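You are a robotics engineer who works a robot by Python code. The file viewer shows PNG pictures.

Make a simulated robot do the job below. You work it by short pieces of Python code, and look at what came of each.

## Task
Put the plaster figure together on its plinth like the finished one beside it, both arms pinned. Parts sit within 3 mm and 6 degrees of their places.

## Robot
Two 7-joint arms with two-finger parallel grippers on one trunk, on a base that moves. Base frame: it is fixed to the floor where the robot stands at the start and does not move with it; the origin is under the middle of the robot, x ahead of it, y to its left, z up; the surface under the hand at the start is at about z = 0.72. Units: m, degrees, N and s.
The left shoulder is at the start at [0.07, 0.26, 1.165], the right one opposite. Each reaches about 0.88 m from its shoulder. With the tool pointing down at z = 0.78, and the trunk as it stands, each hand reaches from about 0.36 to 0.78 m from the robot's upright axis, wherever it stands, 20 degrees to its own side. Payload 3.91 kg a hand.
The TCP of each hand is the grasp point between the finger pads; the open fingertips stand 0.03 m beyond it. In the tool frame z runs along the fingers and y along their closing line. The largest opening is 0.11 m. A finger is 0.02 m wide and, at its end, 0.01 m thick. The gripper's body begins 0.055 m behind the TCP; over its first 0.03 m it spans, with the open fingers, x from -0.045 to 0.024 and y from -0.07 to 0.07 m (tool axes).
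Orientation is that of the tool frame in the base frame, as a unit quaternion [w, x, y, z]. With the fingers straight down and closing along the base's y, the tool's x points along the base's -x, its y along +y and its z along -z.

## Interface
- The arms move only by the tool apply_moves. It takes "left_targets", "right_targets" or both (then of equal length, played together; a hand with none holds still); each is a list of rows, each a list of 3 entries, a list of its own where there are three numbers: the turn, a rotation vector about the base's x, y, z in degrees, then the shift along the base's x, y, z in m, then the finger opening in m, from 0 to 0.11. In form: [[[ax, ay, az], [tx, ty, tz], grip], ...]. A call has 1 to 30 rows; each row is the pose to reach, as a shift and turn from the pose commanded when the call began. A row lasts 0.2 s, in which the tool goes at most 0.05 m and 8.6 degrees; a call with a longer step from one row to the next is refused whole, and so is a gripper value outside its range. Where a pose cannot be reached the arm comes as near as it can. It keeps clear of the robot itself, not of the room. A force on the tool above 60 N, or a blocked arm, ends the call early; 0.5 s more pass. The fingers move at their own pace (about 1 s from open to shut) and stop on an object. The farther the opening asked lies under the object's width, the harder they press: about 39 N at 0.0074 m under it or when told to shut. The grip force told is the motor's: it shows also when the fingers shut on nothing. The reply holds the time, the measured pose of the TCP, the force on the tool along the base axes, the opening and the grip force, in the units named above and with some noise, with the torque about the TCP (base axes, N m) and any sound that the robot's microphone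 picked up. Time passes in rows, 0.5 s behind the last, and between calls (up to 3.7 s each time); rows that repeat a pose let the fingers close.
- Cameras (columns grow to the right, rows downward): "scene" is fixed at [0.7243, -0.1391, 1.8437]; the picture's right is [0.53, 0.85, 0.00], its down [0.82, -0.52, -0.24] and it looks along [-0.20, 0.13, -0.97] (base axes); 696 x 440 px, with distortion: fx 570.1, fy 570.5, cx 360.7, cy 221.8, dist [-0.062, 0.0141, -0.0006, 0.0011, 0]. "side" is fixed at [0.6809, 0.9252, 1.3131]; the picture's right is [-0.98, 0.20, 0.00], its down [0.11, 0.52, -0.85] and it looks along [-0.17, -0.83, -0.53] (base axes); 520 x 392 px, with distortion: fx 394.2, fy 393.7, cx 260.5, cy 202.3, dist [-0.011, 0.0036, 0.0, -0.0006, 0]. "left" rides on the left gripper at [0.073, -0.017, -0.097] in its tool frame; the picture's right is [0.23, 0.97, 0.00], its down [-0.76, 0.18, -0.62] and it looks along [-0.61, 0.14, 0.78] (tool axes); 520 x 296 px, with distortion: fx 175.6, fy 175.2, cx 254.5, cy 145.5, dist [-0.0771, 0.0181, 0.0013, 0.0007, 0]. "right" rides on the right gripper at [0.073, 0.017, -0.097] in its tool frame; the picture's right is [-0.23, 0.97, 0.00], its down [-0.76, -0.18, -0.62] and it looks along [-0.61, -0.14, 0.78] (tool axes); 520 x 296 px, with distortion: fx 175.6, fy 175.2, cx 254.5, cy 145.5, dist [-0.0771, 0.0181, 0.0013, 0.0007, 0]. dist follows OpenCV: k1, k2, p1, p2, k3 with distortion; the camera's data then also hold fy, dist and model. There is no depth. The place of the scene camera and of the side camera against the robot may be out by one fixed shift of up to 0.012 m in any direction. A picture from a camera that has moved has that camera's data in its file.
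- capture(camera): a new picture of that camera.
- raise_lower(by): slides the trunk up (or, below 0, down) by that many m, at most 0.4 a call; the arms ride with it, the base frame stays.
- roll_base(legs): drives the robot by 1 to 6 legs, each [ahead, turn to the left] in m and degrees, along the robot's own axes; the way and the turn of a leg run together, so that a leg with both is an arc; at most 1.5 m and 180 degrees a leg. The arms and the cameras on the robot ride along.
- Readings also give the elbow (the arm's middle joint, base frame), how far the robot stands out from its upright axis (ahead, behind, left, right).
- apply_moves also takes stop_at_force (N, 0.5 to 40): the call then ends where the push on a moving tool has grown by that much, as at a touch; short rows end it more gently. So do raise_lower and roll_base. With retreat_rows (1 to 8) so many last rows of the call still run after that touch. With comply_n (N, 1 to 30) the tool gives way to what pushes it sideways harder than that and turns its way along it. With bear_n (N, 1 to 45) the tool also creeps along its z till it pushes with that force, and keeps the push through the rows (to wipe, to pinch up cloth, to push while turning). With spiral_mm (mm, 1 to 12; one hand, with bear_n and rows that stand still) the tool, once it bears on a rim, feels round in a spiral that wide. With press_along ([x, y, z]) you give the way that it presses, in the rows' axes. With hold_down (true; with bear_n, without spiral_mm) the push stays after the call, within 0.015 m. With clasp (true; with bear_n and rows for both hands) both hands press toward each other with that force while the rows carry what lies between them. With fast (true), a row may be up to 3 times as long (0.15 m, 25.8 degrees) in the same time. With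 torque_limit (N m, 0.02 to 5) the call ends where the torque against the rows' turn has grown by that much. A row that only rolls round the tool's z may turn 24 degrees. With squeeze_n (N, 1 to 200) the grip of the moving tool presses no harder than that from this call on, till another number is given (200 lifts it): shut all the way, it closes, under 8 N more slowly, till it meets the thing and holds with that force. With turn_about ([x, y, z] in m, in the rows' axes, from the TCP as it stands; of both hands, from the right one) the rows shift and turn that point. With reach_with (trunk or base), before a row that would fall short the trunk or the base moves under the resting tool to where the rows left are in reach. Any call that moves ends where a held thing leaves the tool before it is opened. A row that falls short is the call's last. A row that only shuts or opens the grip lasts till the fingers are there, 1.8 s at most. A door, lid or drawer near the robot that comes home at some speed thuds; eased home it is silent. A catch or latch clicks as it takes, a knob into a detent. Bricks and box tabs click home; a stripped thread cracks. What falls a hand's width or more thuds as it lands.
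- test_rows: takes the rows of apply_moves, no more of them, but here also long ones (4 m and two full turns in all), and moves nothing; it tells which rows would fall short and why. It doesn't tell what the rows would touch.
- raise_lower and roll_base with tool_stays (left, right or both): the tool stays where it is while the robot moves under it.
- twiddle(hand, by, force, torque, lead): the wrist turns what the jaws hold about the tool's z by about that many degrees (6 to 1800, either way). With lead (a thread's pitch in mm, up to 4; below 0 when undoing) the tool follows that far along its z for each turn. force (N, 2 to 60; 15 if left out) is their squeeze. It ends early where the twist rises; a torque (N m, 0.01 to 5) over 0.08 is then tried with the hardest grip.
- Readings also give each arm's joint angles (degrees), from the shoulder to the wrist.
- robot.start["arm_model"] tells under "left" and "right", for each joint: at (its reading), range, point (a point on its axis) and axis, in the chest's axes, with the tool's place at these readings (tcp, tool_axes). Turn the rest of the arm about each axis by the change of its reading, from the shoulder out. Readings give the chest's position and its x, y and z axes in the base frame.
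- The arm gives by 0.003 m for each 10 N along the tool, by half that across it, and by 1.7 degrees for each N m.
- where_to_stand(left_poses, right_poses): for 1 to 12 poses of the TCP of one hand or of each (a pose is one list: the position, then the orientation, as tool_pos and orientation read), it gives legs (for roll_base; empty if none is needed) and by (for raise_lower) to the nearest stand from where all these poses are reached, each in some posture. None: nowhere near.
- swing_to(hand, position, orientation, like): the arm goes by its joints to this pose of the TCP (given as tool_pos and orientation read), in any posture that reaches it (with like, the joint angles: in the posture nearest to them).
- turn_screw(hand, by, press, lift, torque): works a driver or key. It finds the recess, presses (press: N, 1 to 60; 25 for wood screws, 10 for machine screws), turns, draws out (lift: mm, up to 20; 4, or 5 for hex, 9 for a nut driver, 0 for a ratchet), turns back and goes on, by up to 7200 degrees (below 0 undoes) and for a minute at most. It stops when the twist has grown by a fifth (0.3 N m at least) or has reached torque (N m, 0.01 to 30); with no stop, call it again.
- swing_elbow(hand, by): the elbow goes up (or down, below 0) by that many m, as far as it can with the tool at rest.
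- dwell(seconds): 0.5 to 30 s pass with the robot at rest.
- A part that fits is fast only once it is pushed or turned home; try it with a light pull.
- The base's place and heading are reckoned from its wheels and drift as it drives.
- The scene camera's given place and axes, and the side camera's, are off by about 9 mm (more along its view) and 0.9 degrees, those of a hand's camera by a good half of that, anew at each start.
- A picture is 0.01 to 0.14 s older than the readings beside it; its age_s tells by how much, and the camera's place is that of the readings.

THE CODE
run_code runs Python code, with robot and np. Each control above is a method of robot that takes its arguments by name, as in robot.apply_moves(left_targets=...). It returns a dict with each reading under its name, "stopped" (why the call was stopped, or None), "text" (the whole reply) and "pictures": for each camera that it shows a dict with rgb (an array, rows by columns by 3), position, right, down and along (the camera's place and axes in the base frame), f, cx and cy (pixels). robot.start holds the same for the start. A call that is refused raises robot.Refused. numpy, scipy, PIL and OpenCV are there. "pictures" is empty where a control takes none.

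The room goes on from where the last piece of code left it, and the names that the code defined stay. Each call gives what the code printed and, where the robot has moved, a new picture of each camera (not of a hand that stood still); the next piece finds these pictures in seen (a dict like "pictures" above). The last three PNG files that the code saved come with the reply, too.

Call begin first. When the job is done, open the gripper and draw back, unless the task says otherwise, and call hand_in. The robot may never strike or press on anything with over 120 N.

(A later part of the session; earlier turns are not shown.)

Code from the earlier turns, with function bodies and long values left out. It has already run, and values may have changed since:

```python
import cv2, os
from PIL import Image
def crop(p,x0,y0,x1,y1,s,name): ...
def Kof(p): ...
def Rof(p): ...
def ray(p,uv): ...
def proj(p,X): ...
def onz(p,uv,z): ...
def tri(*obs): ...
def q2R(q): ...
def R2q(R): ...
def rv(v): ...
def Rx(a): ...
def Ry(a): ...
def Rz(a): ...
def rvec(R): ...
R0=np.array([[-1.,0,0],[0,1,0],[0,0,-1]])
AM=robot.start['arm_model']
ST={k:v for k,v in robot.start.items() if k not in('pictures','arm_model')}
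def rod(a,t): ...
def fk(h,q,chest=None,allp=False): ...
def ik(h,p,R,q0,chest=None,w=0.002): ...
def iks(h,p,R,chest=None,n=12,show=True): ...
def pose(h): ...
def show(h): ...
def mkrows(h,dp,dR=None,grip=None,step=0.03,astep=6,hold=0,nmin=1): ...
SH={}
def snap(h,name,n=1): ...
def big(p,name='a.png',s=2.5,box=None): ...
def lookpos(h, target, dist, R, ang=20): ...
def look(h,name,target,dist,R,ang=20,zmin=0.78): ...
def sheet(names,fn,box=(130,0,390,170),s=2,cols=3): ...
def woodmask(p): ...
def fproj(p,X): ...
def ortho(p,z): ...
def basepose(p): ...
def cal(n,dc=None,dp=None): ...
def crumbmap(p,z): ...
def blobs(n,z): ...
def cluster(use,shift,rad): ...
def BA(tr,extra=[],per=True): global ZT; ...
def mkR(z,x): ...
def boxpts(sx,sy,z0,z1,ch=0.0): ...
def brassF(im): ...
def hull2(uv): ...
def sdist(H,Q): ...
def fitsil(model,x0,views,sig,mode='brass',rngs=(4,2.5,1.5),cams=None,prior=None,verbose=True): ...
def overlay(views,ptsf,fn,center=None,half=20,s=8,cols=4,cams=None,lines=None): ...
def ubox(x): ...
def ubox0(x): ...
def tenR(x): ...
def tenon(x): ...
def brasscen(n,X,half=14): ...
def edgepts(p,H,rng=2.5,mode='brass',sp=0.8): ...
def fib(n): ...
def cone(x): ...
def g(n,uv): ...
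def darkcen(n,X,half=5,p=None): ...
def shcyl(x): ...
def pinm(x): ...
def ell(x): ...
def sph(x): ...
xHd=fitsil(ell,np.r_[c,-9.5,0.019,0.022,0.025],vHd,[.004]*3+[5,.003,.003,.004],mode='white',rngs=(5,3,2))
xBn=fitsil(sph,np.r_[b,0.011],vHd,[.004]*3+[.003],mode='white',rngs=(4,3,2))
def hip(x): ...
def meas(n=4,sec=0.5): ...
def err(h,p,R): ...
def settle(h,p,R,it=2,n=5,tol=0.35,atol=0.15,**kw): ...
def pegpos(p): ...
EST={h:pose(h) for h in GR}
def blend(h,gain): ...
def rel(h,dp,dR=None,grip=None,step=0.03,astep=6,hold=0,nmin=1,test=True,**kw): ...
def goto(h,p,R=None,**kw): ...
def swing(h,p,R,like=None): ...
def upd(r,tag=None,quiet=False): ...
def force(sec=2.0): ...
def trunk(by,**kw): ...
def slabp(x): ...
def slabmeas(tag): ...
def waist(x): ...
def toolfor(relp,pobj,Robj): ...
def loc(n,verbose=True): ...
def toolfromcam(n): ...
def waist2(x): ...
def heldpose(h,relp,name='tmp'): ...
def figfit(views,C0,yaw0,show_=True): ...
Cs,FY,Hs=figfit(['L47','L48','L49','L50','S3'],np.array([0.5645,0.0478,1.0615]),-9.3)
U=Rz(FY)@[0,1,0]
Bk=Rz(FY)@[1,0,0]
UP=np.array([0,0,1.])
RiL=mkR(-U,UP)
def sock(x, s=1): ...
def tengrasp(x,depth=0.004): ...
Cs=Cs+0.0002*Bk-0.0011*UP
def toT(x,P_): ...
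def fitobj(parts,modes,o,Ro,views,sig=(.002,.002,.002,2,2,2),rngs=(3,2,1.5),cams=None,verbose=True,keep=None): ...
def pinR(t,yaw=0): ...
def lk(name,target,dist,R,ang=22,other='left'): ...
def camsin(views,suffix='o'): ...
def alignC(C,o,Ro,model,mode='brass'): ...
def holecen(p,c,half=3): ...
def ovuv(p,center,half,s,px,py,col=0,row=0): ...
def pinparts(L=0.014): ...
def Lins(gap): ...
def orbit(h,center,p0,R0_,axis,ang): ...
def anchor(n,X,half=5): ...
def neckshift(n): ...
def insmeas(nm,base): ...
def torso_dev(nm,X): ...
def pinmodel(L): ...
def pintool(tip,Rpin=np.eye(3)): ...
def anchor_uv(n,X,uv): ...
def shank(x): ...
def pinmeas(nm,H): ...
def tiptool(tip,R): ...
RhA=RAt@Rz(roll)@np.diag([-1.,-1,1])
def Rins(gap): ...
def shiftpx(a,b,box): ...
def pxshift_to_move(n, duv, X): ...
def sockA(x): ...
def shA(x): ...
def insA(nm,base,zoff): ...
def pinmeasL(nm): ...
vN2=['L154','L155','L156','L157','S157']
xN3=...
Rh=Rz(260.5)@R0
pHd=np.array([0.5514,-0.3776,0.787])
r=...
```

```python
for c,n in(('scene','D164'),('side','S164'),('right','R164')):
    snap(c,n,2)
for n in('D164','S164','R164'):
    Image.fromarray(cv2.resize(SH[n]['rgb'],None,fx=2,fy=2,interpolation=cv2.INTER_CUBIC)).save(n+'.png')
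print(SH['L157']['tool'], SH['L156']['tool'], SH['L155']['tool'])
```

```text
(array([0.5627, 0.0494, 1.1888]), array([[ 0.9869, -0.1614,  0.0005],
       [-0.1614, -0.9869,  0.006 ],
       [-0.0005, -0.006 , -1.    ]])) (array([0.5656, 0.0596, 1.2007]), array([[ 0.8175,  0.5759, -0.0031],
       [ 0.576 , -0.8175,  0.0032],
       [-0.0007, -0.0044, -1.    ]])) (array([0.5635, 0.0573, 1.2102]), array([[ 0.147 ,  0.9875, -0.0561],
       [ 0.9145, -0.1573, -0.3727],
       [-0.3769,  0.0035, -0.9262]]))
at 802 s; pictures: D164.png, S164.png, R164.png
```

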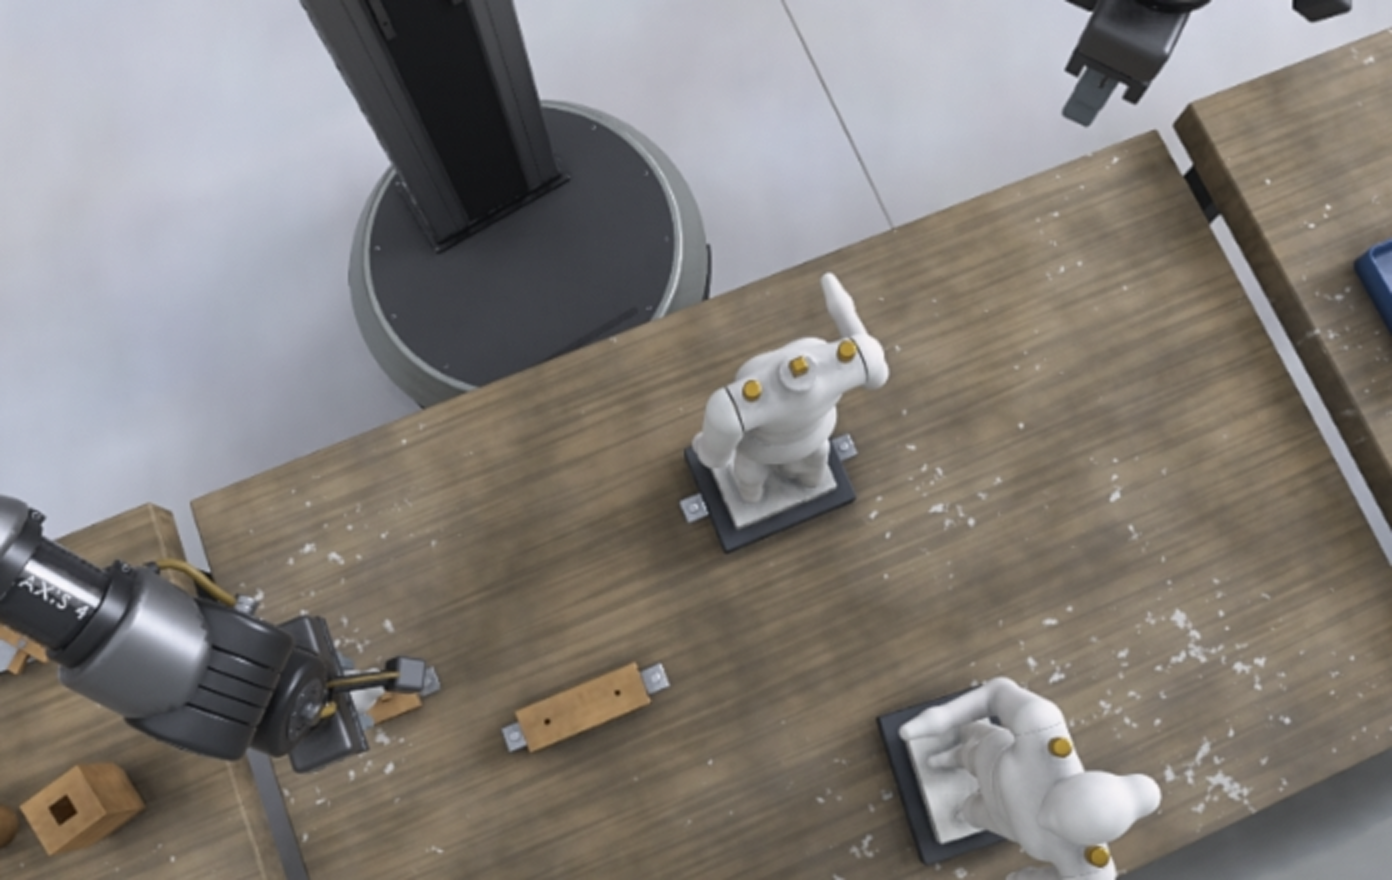

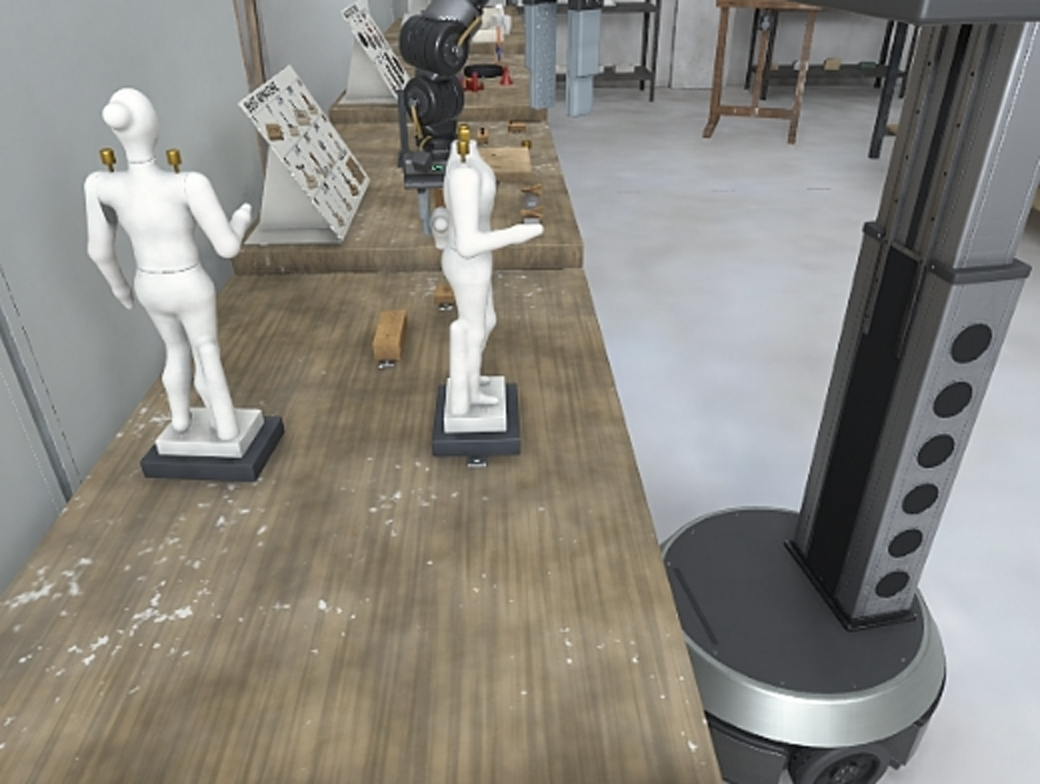

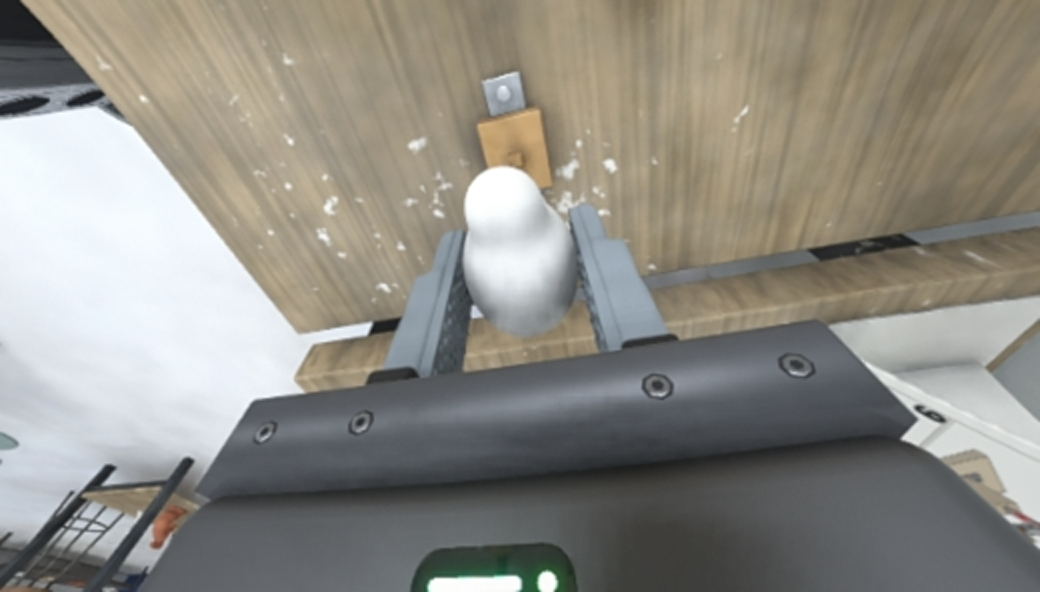

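```python
r=goto('right',[0.553,-0.33,1.05],Rz(230)@R0,step=0.02,astep=4); show('right')
r=goto('right',[0.553,-0.20,1.225],Rz(170.7)@R0,step=0.02,astep=4); show('right')
print(r['text'])
snap('right','R165',2); loc('R165')
```

```text
right p [ 0.5527 -0.3284  1.0505] z [ 0.005 -0.002 -1.   ] y [ 0.771 -0.637  0.005] F [0.0, -0.1, -0.4] T [0.04, -0.07, 0.03] open 0.0407 gf 22.9 q [93.1, 38.6, -112.0, 89.4, -69.9, 2.4, -89.6]
right p [ 0.5531 -0.1995  1.2249] z [-0.004  0.    -1.   ] y [-0.159 -0.987  0.   ] F [0.4, -0.2, 0.0] T [-0.02, -0.02, -0.01] open 0.0407 gf 23.2 q [117.0, 22.3, -117.8, 95.7, -70.8, 23.1, -9.7]
time: 808.1
left_tool_pos: [0.5195, 0.2987, 1.1995]
left_orientation: [0.002, 0.966, 0.257, 0.0]
left_wrist_force: [-1.5, -0.4, -0.3]
left_ft_torque: [0.0, 0.02, -0.03]
left_opening: 0.0302
left_grasp_force: 0.1
left_joint angles: [121.0, 35.5, -127.4, 105.9, -65.6, 18.9, 6.1]
left_elbow: [0.3571, 0.4597, 1.5419]
right_tool_pos: [0.5531, -0.1995, 1.2249]
right_orientation: [0.0, 0.997, -0.08, -0.002]
right_wrist_force: [0.4, -0.2, 0.0]
right_ft_torque: [-0.02, -0.02, -0.01]
right_opening: 0.0407
right_grasp_force: 23.2
right_joint angles: [117.0, 22.3, -117.8, 95.7, -70.8, 23.1, -9.7]
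right_elbow: [0.3951, -0.3795, 1.5465]
right joints allow a turn about the tool's z of: [180.0, -170.0]
trunk travel left (down, up): [-0.904, 0.036]
robot x, y, heading: [0.0014, -0.0001, 0.0]
stands out: [0.65, 0.284, 0.54, 0.456]
chest position: [-0.0004, -0.001, 1.3932]
chest axes: [[1.0, 0.0, -0.0004], [0.0, 1.0, 0.0001], [0.0004, -0.0001, 1.0]]
R165 loc 6 [ 0.2 -0.1  0. ] [-0.02 -0.04  0.02] res 0.06
at 808 s; pictures: scene, right, side
```

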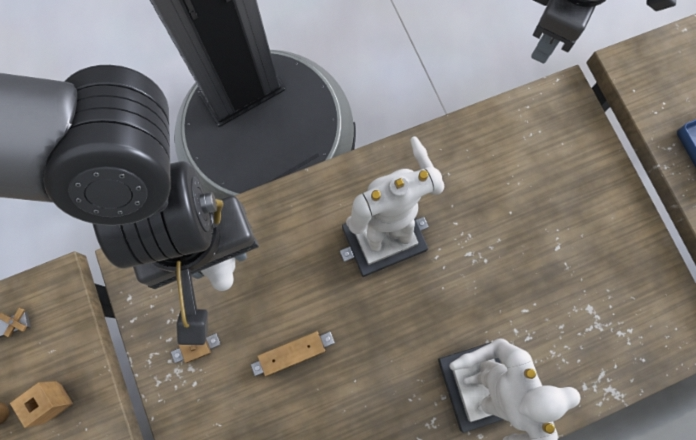

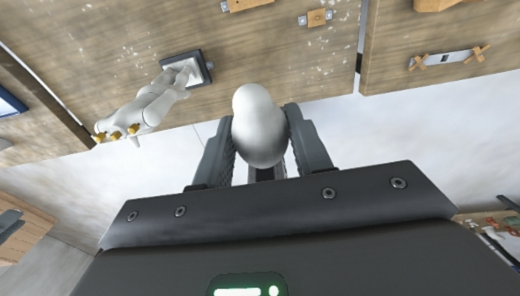

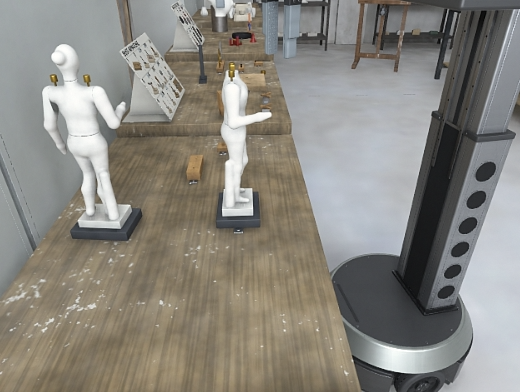

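```python
print(RiL, U, Bk)
for n in ['L145','L146','L147','L148','L149','L150','L151']:
    print(n, SH[n]['tool'][0], SH[n]['tool'][1][:,2], SH[n]['q'])
sheet(['R162','R163','R165'],'a.png',box=(190,60,330,190),s=3)
sheet(['L146','L148','L150','L157'],'b.png',box=(0,0,520,296),s=1,cols=2)
```

```text
[[ 0.     -0.9868 -0.1622]
 [ 0.      0.1622 -0.9868]
 [ 1.      0.     -0.    ]] [0.1622 0.9868 0.    ] [ 0.9868 -0.1622  0.    ]
L145 [ 0.5306 -0.0129  1.1947] [ 0.124  -0.2848 -0.9505] [105.6, 8.6, -103.3, 96.5, -60.5, 7.0, 80.4]
L146 [ 0.5307 -0.0128  1.1946] [ 0.124  -0.2848 -0.9505] [105.6, 8.6, -103.3, 96.5, -60.5, 7.0, 80.4]
L147 [ 0.5306 -0.013   1.1947] [ 0.124  -0.2848 -0.9505] [105.6, 8.6, -103.3, 96.5, -60.5, 7.0, 80.4]
L148 [0.5605 0.019  1.1544] [-0.0601 -0.3777 -0.924 ] [98.8, 13.1, -104.7, 84.6, -57.2, 19.4, 67.3]
L149 [0.5607 0.02   1.1505] [-0.0601 -0.3777 -0.924 ] [98.5, 13.1, -104.7, 84.6, -57.1, 19.1, 67.2]
L150 [0.5598 0.0203 1.116 ] [-0.0599 -0.378  -0.9239] [96.0, 12.7, -107.4, 83.9, -53.9, 17.3, 66.4]
L151 [0.5607 0.0196 1.1727] [-0.0595 -0.3807 -0.9228] [100.9, 13.4, -104.1, 85.2, -57.9, 21.0, 68.6]
at 808 s; pictures: a.png, b.png
```

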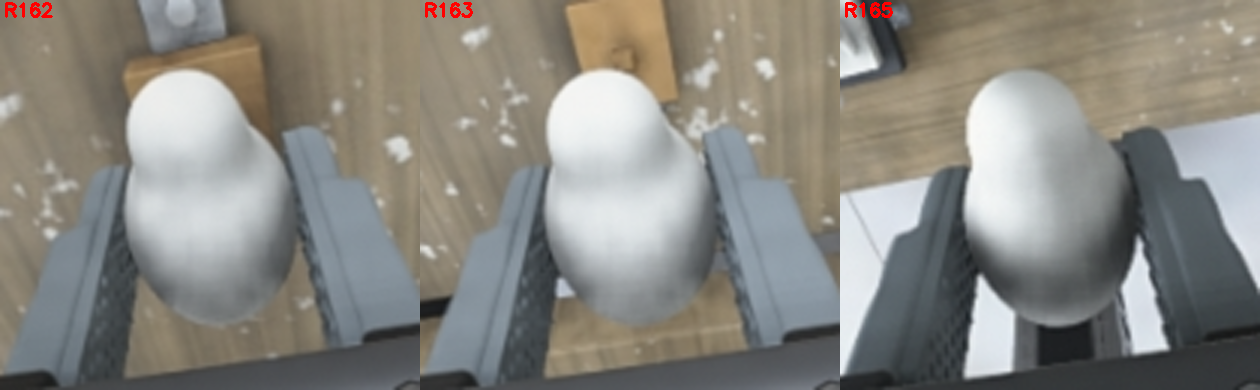

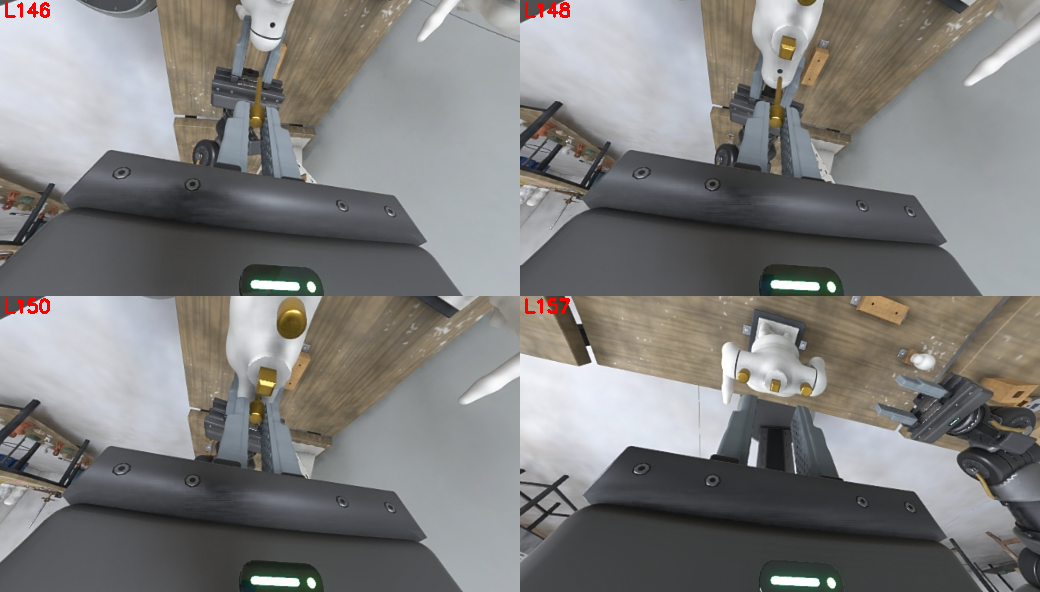

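```python
V=['L155','L156','L157']
for n in V: loc(n)
xN4=fitsil(ubox,xN3,V,[.002,.002,3,.0003,.0003,.0003,.0005])
overlay(V+['L148'],[ubox(xN4)],'a.png',half=16,s=9)
for n in V+['L148','L150']:
    loc(n); fitsil(ubox,xN3,[n],[.002,.002,3,.0001,.0001,.0001,.0001])
p,R=toolfromcam('R162'); print(p,R); print(R.T@(np.array([0.5516,-0.3768,0.7345])-p))
```

```text
L155 few crumbs
L156 few matches
L157 loc 6 [ 0.3 -0.3 -0.1] [-0.1  -0.06 -0.  ] res 0.09
fit [ 0.5627  0.0486 -9.4224  0.0101  0.0099  1.0886  1.1034] rms 0.2 {'L155': 51, 'L156': 31, 'L157': 31}
L155 few crumbs
fit [ 0.5629  0.0495 -8.3371  0.0101  0.0099  1.09    1.1034] rms 0.13 {'L155': 52}
L156 few matches
fit [ 0.5625  0.0486 -8.7897  0.0101  0.0099  1.09    1.1034] rms 0.12 {'L156': 34}
L157 loc 6 [ 0.3 -0.3 -0.1] [-0.1  -0.06 -0.  ] res 0.09
fit [ 0.5614  0.0486 -9.9454  0.0101  0.0099  1.09    1.1034] rms 0.12 {'L157': 41}
L148 loc 5 [0.2 0.2 0.1] [ 0.03 -0.05  0.05] res 0.09
fit [ 0.5631  0.0481 -8.3654  0.0101  0.0099  1.09    1.1034] rms 0.13 {'L148': 75}
L150 loc 5 [ 0.1 -0.   0.1] [-0.01 -0.03  0.01] res 0.08
fit [ 0.5637  0.0476 -6.0617  0.0101  0.0099  1.09    1.1034] rms 0.19 {'L150': 86}
[ 0.5517 -0.3776  0.7868] [[ 0.1643  0.9864 -0.0021]
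 [ 0.9864 -0.1643  0.0001]
 [-0.0003 -0.0021 -1.    ]]
[ 0.0008 -0.0001  0.0523]
at 808 s; pictures: a.png
```

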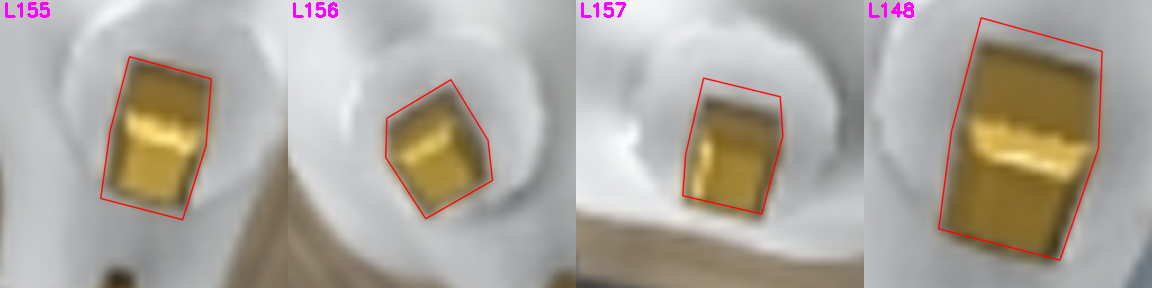

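```python
x0=xN3.copy(); x0[5]=1.092
xN4=fitsil(ubox,x0,V,[.002,.002,3,.0005,.0005,.001,.001],rngs=(2.5,1.5,1.5))
xN5=fitsil(ubox,x0,V+['L148','L150'],[.002,.002,3,.0005,.0005,.001,.001],rngs=(2.5,1.5,1.5))
overlay(V+['L148'],[ubox(xN4)],'a.png',half=16,s=9)
for n in V+['L148','L150']:
    fitsil(ubox,xN5,[n],[.002,.002,3,.0001,.0001,.0001,.0001],rngs=(2,1.5))
```

```text
fit [ 0.5627  0.0486 -9.3683  0.0102  0.01    1.0885  1.1035] rms 0.19 {'L155': 47, 'L156': 28, 'L157': 31}
fit [ 0.5631  0.0489 -8.6048  0.01    0.0101  1.0917  1.1047] rms 0.22 {'L155': 41, 'L156': 30, 'L157': 34, 'L148': 74, 'L150': 74}
fit [ 0.5629  0.0503 -8.4538  0.01    0.0101  1.0917  1.1047] rms 0.13 {'L155': 52}
fit [ 0.5628  0.049  -9.5077  0.01    0.0101  1.0917  1.1046] rms 0.16 {'L156': 34}
fit [ 0.5619  0.0487 -9.0272  0.01    0.0101  1.0917  1.1046] rms 0.1 {'L157': 42}
fit [ 0.563   0.049  -8.4526  0.0099  0.0101  1.0917  1.1046] rms 0.13 {'L148': 73}
fit [ 0.5636  0.0488 -7.5666  0.0097  0.0101  1.0917  1.1046] rms 0.26 {'L150': 87}
at 808 s; pictures: a.png
```

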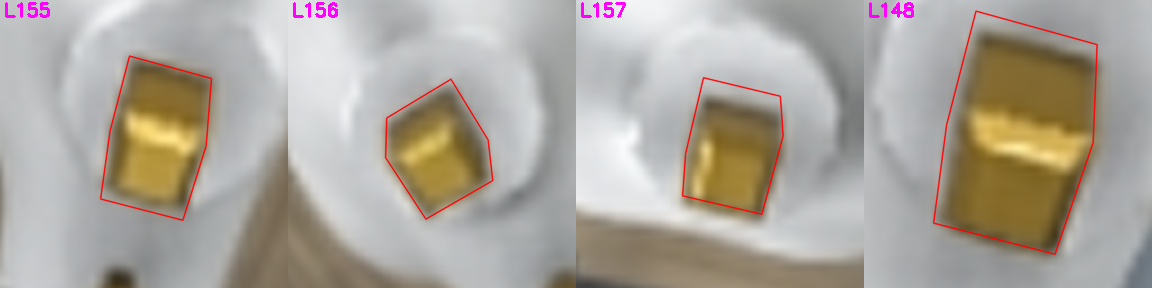

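```python
for n,p in SH.items():
    if n[0]=='L' and 'tool' in p and p['tool'][1][:,2]@(-U)>0.8: print(n,p['tool'][0],p['tool'][1][:,0],p['q'])
print(ST['left_joint angles'])
iks('left',Cs+0.2*U+0.03*UP,RiL);
print(AM['left']['rg'])
```

```text
L52 [0.5848 0.177  1.0431] [0.0043 0.0037 1.    ] [59.3, 27.7, -93.8, 41.9, -14.3, 83.6, -136.6]
L53 [0.5802 0.1412 1.0277] [0.0032 0.0027 1.    ] [57.5, 24.9, -93.0, 42.8, -13.1, 79.7, -136.6]
L54 [0.5777 0.1391 1.0632] [-0.0016 -0.0069  1.    ] [59.9, 29.9, -91.0, 53.7, -14.9, 73.5, -134.7]
L60 [0.4141 0.0876 1.1398] [-0.0035  0.0063  1.    ] [45.9, 47.6, -73.3, 107.1, -20.1, 38.3, -132.6]
L61 [0.4055 0.0297 1.1408] [0.0041 0.0017 1.    ] [45.7, 40.8, -73.7, 108.9, -19.8, 29.8, -131.3]
L62 [0.4048 0.0298 1.1421] [ 0.0029 -0.0012  1.    ] [45.9, 40.8, -73.8, 108.8, -20.1, 29.9, -131.4]
L63 [0.4048 0.0298 1.1421] [ 0.0038 -0.0023  1.    ] [45.9, 40.8, -73.8, 108.8, -20.1, 29.9, -131.4]
L64 [0.4052 0.0296 1.142 ] [0. 0. 1.] [45.8, 40.8, -73.8, 108.8, -20.0, 29.8, -131.5]
L65 [0.4051 0.0294 1.142 ] [ 0.0009 -0.0011  1.    ] [45.8, 40.8, -73.8, 108.8, -20.0, 29.8, -131.5]
L85 [0.5805 0.1576 1.0332] [-0.0017 -0.0089  1.    ] [64.0, 37.6, -77.9, 67.0, -34.0, 66.5, -138.6]
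L86 [0.5805 0.1581 1.0331] [-0.0016 -0.0069  1.    ] [64.0, 37.6, -77.9, 67.0, -34.0, 66.5, -138.6]
L87 [0.5804 0.1582 1.0331] [-0.0017 -0.0089  1.    ] [64.0, 37.6, -78.0, 66.9, -34.0, 66.6, -138.7]
L88 [0.5807 0.158  1.0331] [-0.0026 -0.0078  1.    ] [64.0, 37.6, -78.0, 66.9, -34.0, 66.6, -138.7]
L89 [0.5803 0.1578 1.0333] [-0.0026 -0.0078  1.    ] [64.0, 37.5, -78.1, 66.8, -33.9, 66.6, -138.8]
L90 [0.5803 0.1582 1.0332] [-0.0026 -0.0078  1.    ] [64.0, 37.5, -78.1, 66.8, -33.9, 66.6, -138.8]
L91 [0.5797 0.1478 1.0327] [-0.0072 -0.0024  1.    ] [63.3, 36.8, -77.2, 67.6, -33.3, 65.3, -138.3]
L92 [0.5758 0.125  1.0328] [-0.0031 -0.0008  1.    ] [62.1, 35.7, -75.6, 70.2, -32.6, 61.6, -136.9]
L93 [0.5757 0.1243 1.0336] [-0.0043 -0.0037  1.    ] [62.1, 35.7, -75.4, 70.3, -32.6, 61.4, -136.7]
L94 [0.5758 0.1243 1.0336] [-0.0043 -0.0037  1.    ] [62.1, 35.7, -75.4, 70.3, -32.6, 61.4, -136.7]
L95 [0.5757 0.1243 1.0336] [-0.0041 -0.0017  1.    ] [62.1, 35.7, -75.4, 70.3, -32.6, 61.5, -136.7]
L96 [0.5756 0.1243 1.0336] [-0.0032 -0.0027  1.    ] [62.1, 35.7, -75.4, 70.4, -32.6, 61.4, -136.7]
L97 [0.5757 0.1243 1.0336] [-0.0052 -0.0026  1.    ] [62.1, 35.7, -75.4, 70.3, -32.6, 61.5, -136.7]
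L98 [0.5759 0.1244 1.0334] [-0.0041 -0.0017  1.    ] [62.2, 35.6, -75.5, 70.1, -32.6, 61.6, -136.7]
L99 [0.583  0.1682 1.0327] [-0.0052 -0.0026  1.    ] [64.7, 38.1, -79.3, 65.9, -32.9, 68.5, -138.4]
L100 [0.5976 0.2593 1.0337] [-0.0052 -0.0026  1.    ] [70.7, 40.1, -91.7, 52.7, -29.5, 85.6, -139.9]
L107 [0.5209 0.3293 1.0806] [-0.0032 -0.0027  1.    ] [70.7, 58.1, -86.3, 73.4, -37.6, 82.3, -143.2]
L108 [0.521  0.3292 1.0805] [-0.0041 -0.0017  1.    ] [70.7, 58.1, -86.3, 73.4, -37.6, 82.3, -143.2]
L109 [0.5209 0.3293 1.0806] [-0.0041 -0.0017  1.    ] [70.7, 58.1, -86.3, 73.4, -37.6, 82.3, -143.2]
L125 [0.3907 0.0328 1.1921] [-0.0027  0.0032 -1.    ] [54.0, 45.1, -78.6, 119.2, -13.6, 24.1, 58.0]
L126 [0.3907 0.0329 1.1921] [-0.0018  0.0022 -1.    ] [54.0, 45.1, -78.6, 119.2, -13.6, 24.1, 58.1]
L127 [0.3909 0.0327 1.192 ] [-0.0017  0.0041 -1.    ] [54.0, 45.1, -78.6, 119.2, -13.5, 23.9, 58.0]
L129 [0.3978 0.0701 1.1116] [ 0.1014  0.5905 -0.8006] [69.4, 44.1, -86.8, 121.4, -40.1, 6.0, 61.4]
[121.0, 35.5, -127.4, 105.9, -65.6, 18.9, 6.1]
   left [  61.   35.  -96.   43.   23.   89. -100.] 0.0002 margin 26 elbow [0.36 0.45 1.23]
[[ -66.  170.]
 [ -23.  147.]
 [-147.  147.]
 [   2.  144.]
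 [ -84.   84.]
 [-115.  115.]
 [-172.  172.]]
at 808 s; pictures: none, as the robot has not moved
```

```python
p1=np.array([0.56,0.36,1.16])
p0,Rc=EST['left']
rows=mkrows('left',p1-p0,RiL@Rc.T,None,0.02,6,0,1); print(len(rows)); print(robot.test_rows(left_targets=rows)['text'])
print(rvec(RiL@Rc.T))
```

```text
25
every row is in reach
[-61.0459 -88.2993 -96.7651]
at 808 s; pictures: scene, side
```

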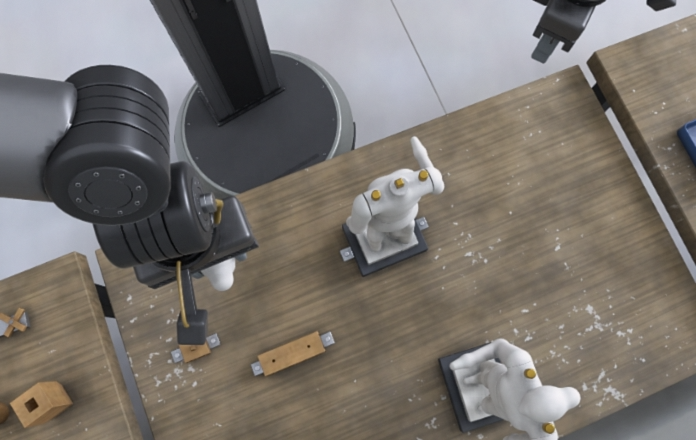

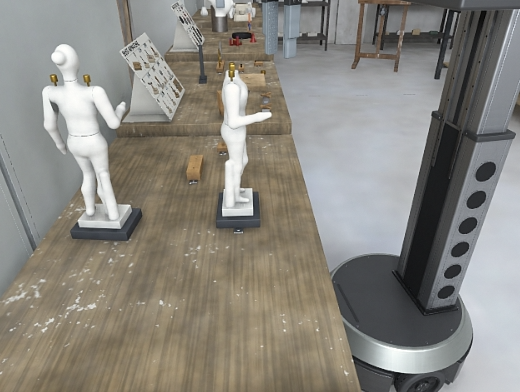

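```python
r=goto('left',p1,RiL,step=0.02,astep=6,grip=0.09); show('left'); print(r['left_elbow'])
r=goto('left',Cs+0.2*U+0.03*UP,RiL,step=0.015); show('left'); print(r['left_elbow'])
snap('left','L166',2); loc('L166')
```

```text
left p [0.5602 0.3618 1.1605] z [-0.164 -0.986  0.001] y [-0.986  0.164  0.005] F [-0.3, 0.1, 0.5] T [0.0, -0.01, -0.01] open 0.0903 gf 0.0 q [64.6, 50.5, -93.3, 53.0, 21.0, 96.2, -96.7]
[0.31, 0.5335, 1.277]
left p [0.5969 0.245  1.089 ] z [-0.161 -0.987  0.002] y [-0.987  0.161  0.009] F [-0.6, 0.9, 0.0] T [0.0, -0.03, -0.03] open 0.0903 gf 0.1 q [61.0, 34.6, -96.3, 43.2, 22.9, 89.4, -99.6]
[0.3567, 0.4517, 1.2306]
L166 few crumbs
at 816 s; pictures: scene, left, side
```

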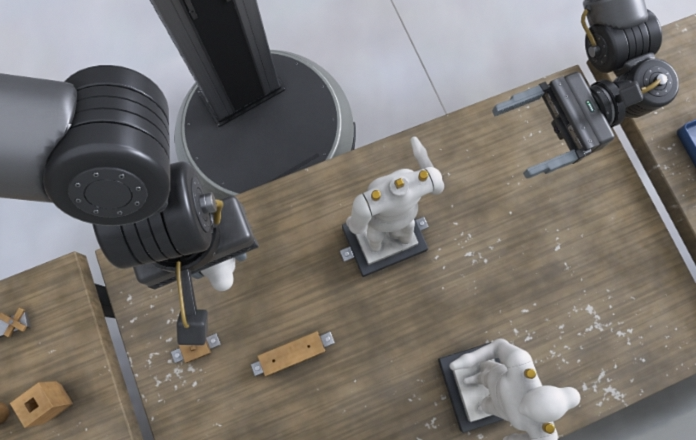

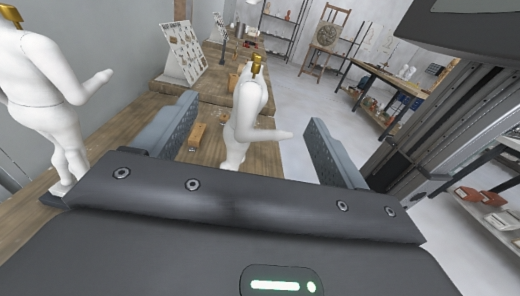

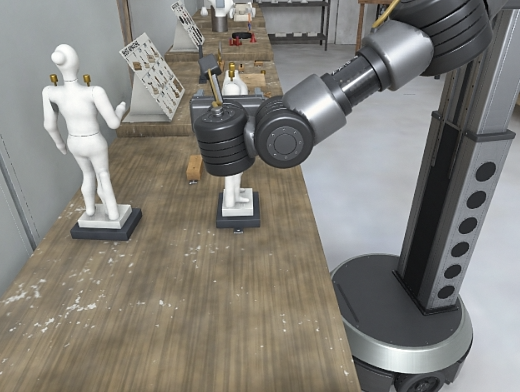

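```python
NP=np.array([0.5625,0.0488,1.0917])
def lview(a,dist=0.14,z=1.078):
    d=np.cos(np.radians(a))*U-np.sin(np.radians(a))*Bk
    p=NP+dist*d; p[2]=z
    return p,mkR(-d,UP)
p,R=lview(28,0.15,1.08); r=goto('left',p,R,step=0.012,astep=3); show('left'); print(r['left_elbow'])
RH=Rz(170.9)@R0
r=goto('right',[0.5617,0.049,1.225],RH,step=0.015); show('right'); print(r['right_elbow'])
r=goto('right',[0.5617,0.049,1.19],RH,step=0.008,hold=2); show('right')
snap('left','L167',3); loc('L167'); snap('right','R167',2); loc('R167'); snap('side','S167',3)
sheet(['L167'],'a.png',box=(190,0,330,110),s=7,cols=1)
```

```text
left p [0.5143 0.1913 1.0808] z [ 0.322 -0.947 -0.   ] y [-0.947 -0.322  0.   ] F [0.3, -0.4, -0.3] T [0.01, -0.02, 0.0] open 0.0903 gf 0.0 q [61.2, 52.8, -112.7, 95.1, 31.9, 31.3, -114.3]
[0.2848, 0.542, 1.2601]
right p [0.5615 0.049  1.2252] z [-0.004  0.    -1.   ] y [-0.157 -0.988  0.   ] F [0.1, -0.1, -0.9] T [0.03, -0.02, -0.01] open 0.0407 gf 23.3 q [112.9, -13.7, -115.2, 63.4, -72.1, 33.5, -3.4]
[0.4077, -0.1446, 1.5248]
right p [0.5613 0.0482 1.1894] z [-0.004  0.    -1.   ] y [-0.157 -0.988  0.   ] F [0.3, -0.7, -0.4] T [0.0, 0.01, 0.01] open 0.0407 gf 23.5 q [109.2, -13.4, -115.8, 64.2, -70.3, 29.8, -2.3]
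L167 loc 8 [-0.2 -0.  -0.3] [-0.01  0.09  0.01] res 0.05
R167 loc 21 [ 0.3 -0.1  0.2] [-0.02 -0.08 -0.02] res 0.05
at 825 s; pictures: scene, right, left, side, a.png
```

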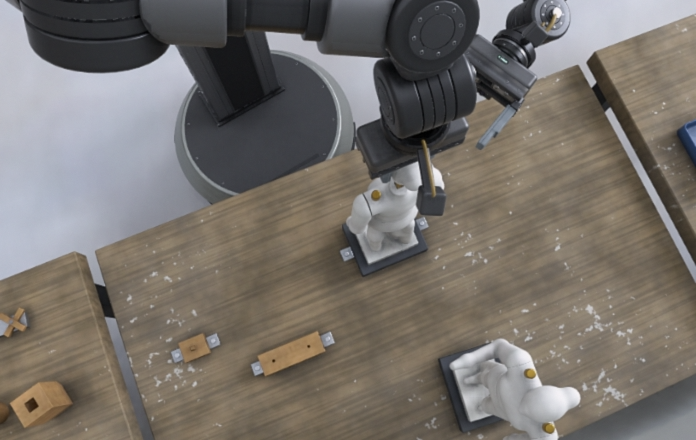

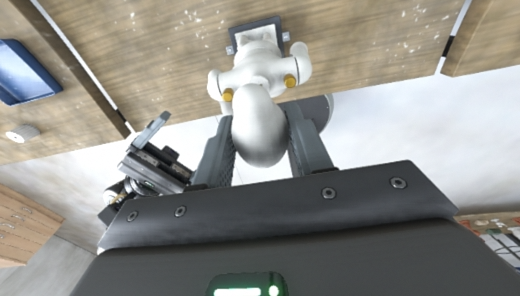

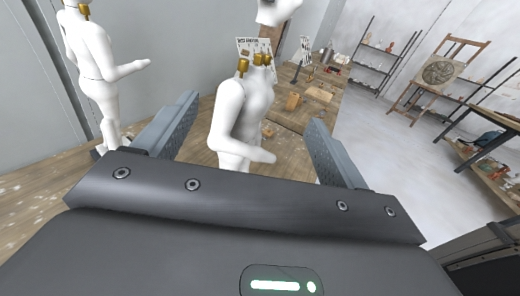

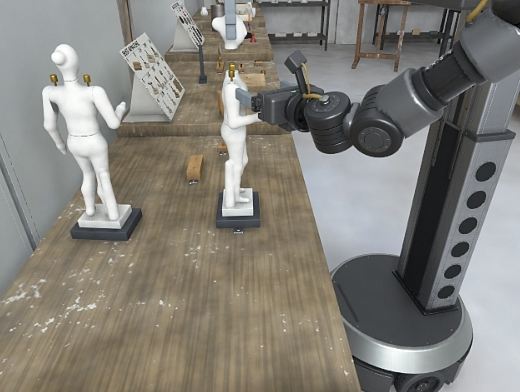

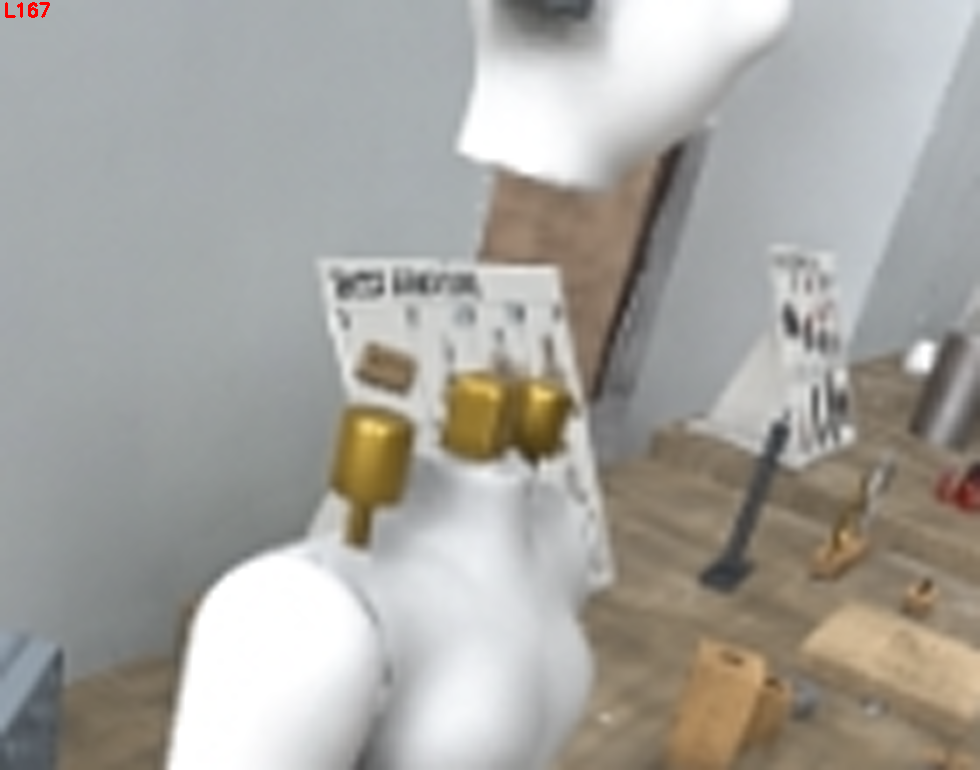

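```python
def ring(c,r,n=32): 
    a=np.linspace(0,2*np.pi,n); return np.array(c)+r*np.c_[np.cos(a),np.sin(a),0*a]
SOC=np.array([0.0008,-0.0001,0.0523])
p,R=toolfromcam('R167'); s=p+R@SOC; print(p,R[:,2],s)
overlay(['L167','S167'],[ubox(xN5),ring(s,0.012),ring(NP,0.012)],'a.png',center=NP+[0,0,0.025],half=36,s=9,cols=2)
```

```text
[0.5617 0.048  1.1904] [-0.0019  0.0002 -1.    ] [0.5624 0.048  1.1381]
at 825 s; pictures: a.png
```

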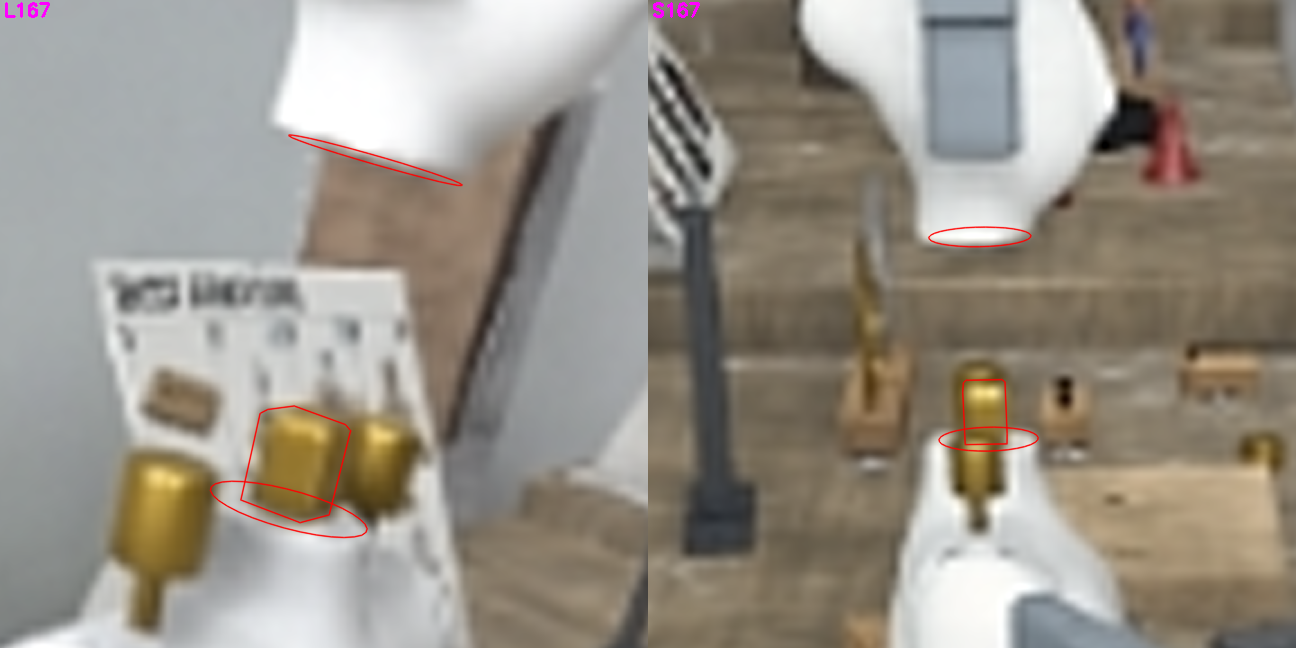

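```python
loc('R163'); loc('R164')
xs=np.array([0.5516,-0.3768,-9.3,0.010,0.010,0.7345,0.7465])
overlay(['R163','R164'],[ubox(xs)],'a.png',center=[0.5516,-0.3768,0.7345],half=30,s=10,cols=2)
sheet(['R164'],'b.png',box=(230,45,290,100),s=14,cols=1)
```

```text
R163 loc 22 [-0.1  0.2  0.3] [0.01 0.04 0.03] res 0.05
R164 loc 22 [-0.1  0.2  0.3] [0.01 0.04 0.03] res 0.05
at 825 s; pictures: a.png, b.png
```

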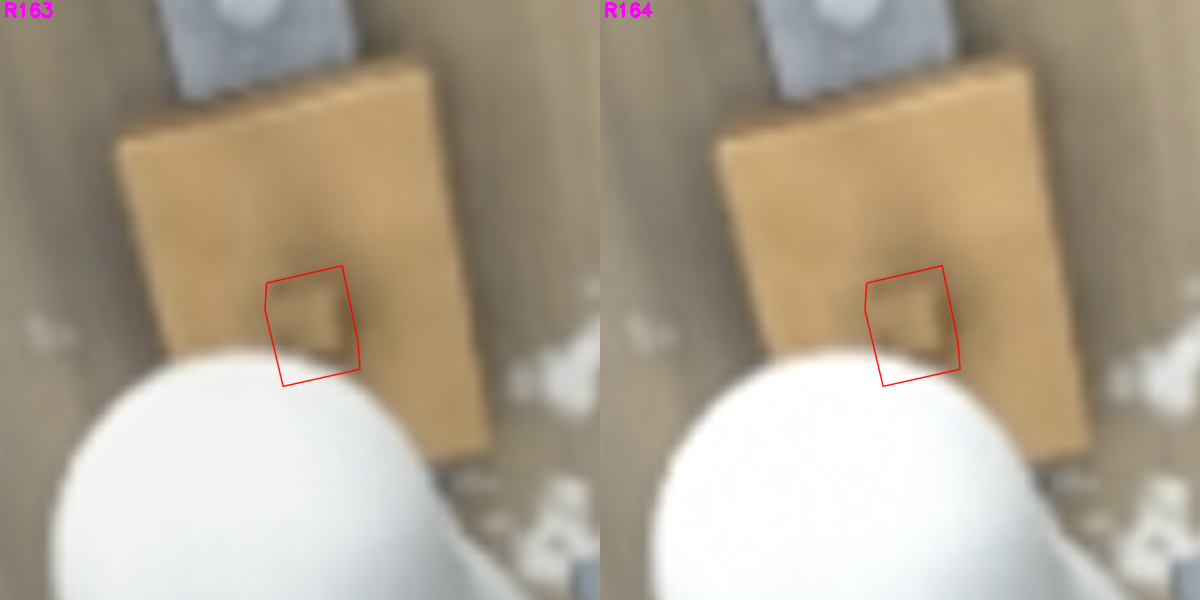

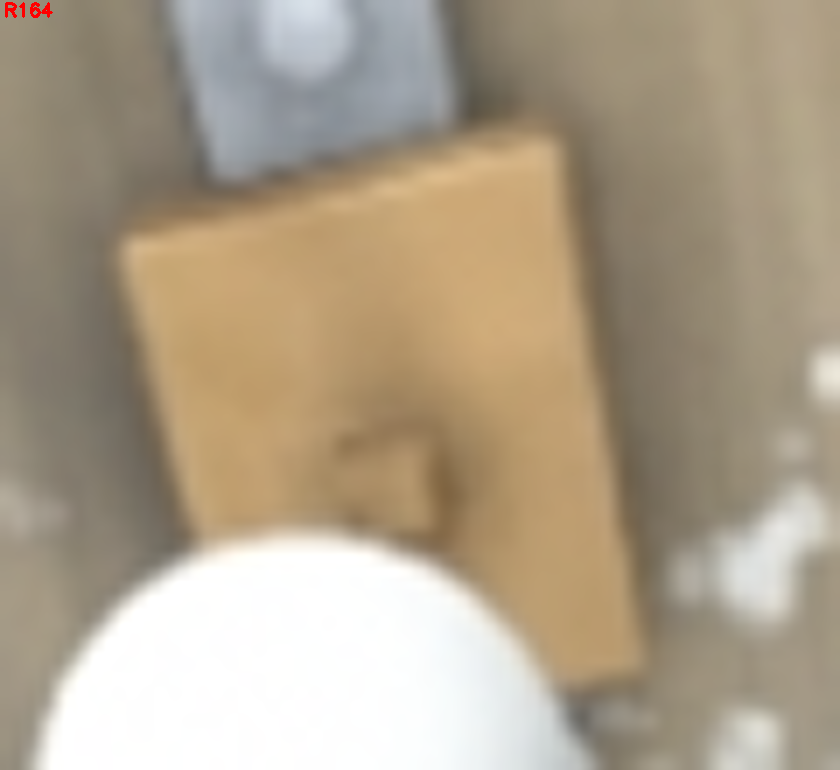

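```python
RHt=rv(Bk*50)@RH; print(RHt[:,2])
r=goto('right',[0.555,0.03,1.30],RH,step=0.015)
r=goto('right',[0.555,0.03,1.30],RHt,step=0.015,astep=3,hold=1); show('right')
p,R=EST['right']; s=p+R@SOC; print(s)
d=np.cos(np.radians(15))*U-np.sin(np.radians(15))*Bk
Rl=mkR(-d*np.cos(np.radians(20))+UP*np.sin(np.radians(20)),UP)
pl=s-Rl@np.array([0.025,-0.005,0.075]); print(pl)
r=goto('left',[0.52,0.22,1.20],step=0.015)
r=goto('left',pl,Rl,step=0.01,astep=3,hold=2); show('left')
snap('left','L168',4); snap('right','R168',2)
overlay(['L168'],[np.array([s])],'a.png',center=s,half=40,s=10,cols=1)
```

```text
[ 0.1242  0.7559 -0.6428]
right p [0.5544 0.0291 1.3009] z [ 0.13   0.758 -0.639] y [-0.104 -0.631 -0.769] F [0.2, 0.3, -1.1] T [0.0, 0.0, -0.03] open 0.0407 gf 23.4 q [102.0, 24.5, -93.3, 100.6, -38.5, 10.4, 5.6]
[0.5622 0.0692 1.2668]
[0.5511 0.1303 1.2177]
left p [0.5517 0.1314 1.2176] z [ 0.096 -0.935  0.342] y [-0.995 -0.103 -0.003] F [-0.7, 0.7, -0.1] T [0.06, -0.01, 0.02] open 0.0903 gf 0.0 q [63.8, 43.8, -100.7, 90.2, 39.7, 43.7, -97.2]
at 836 s; pictures: scene, right, left, side, a.png
```

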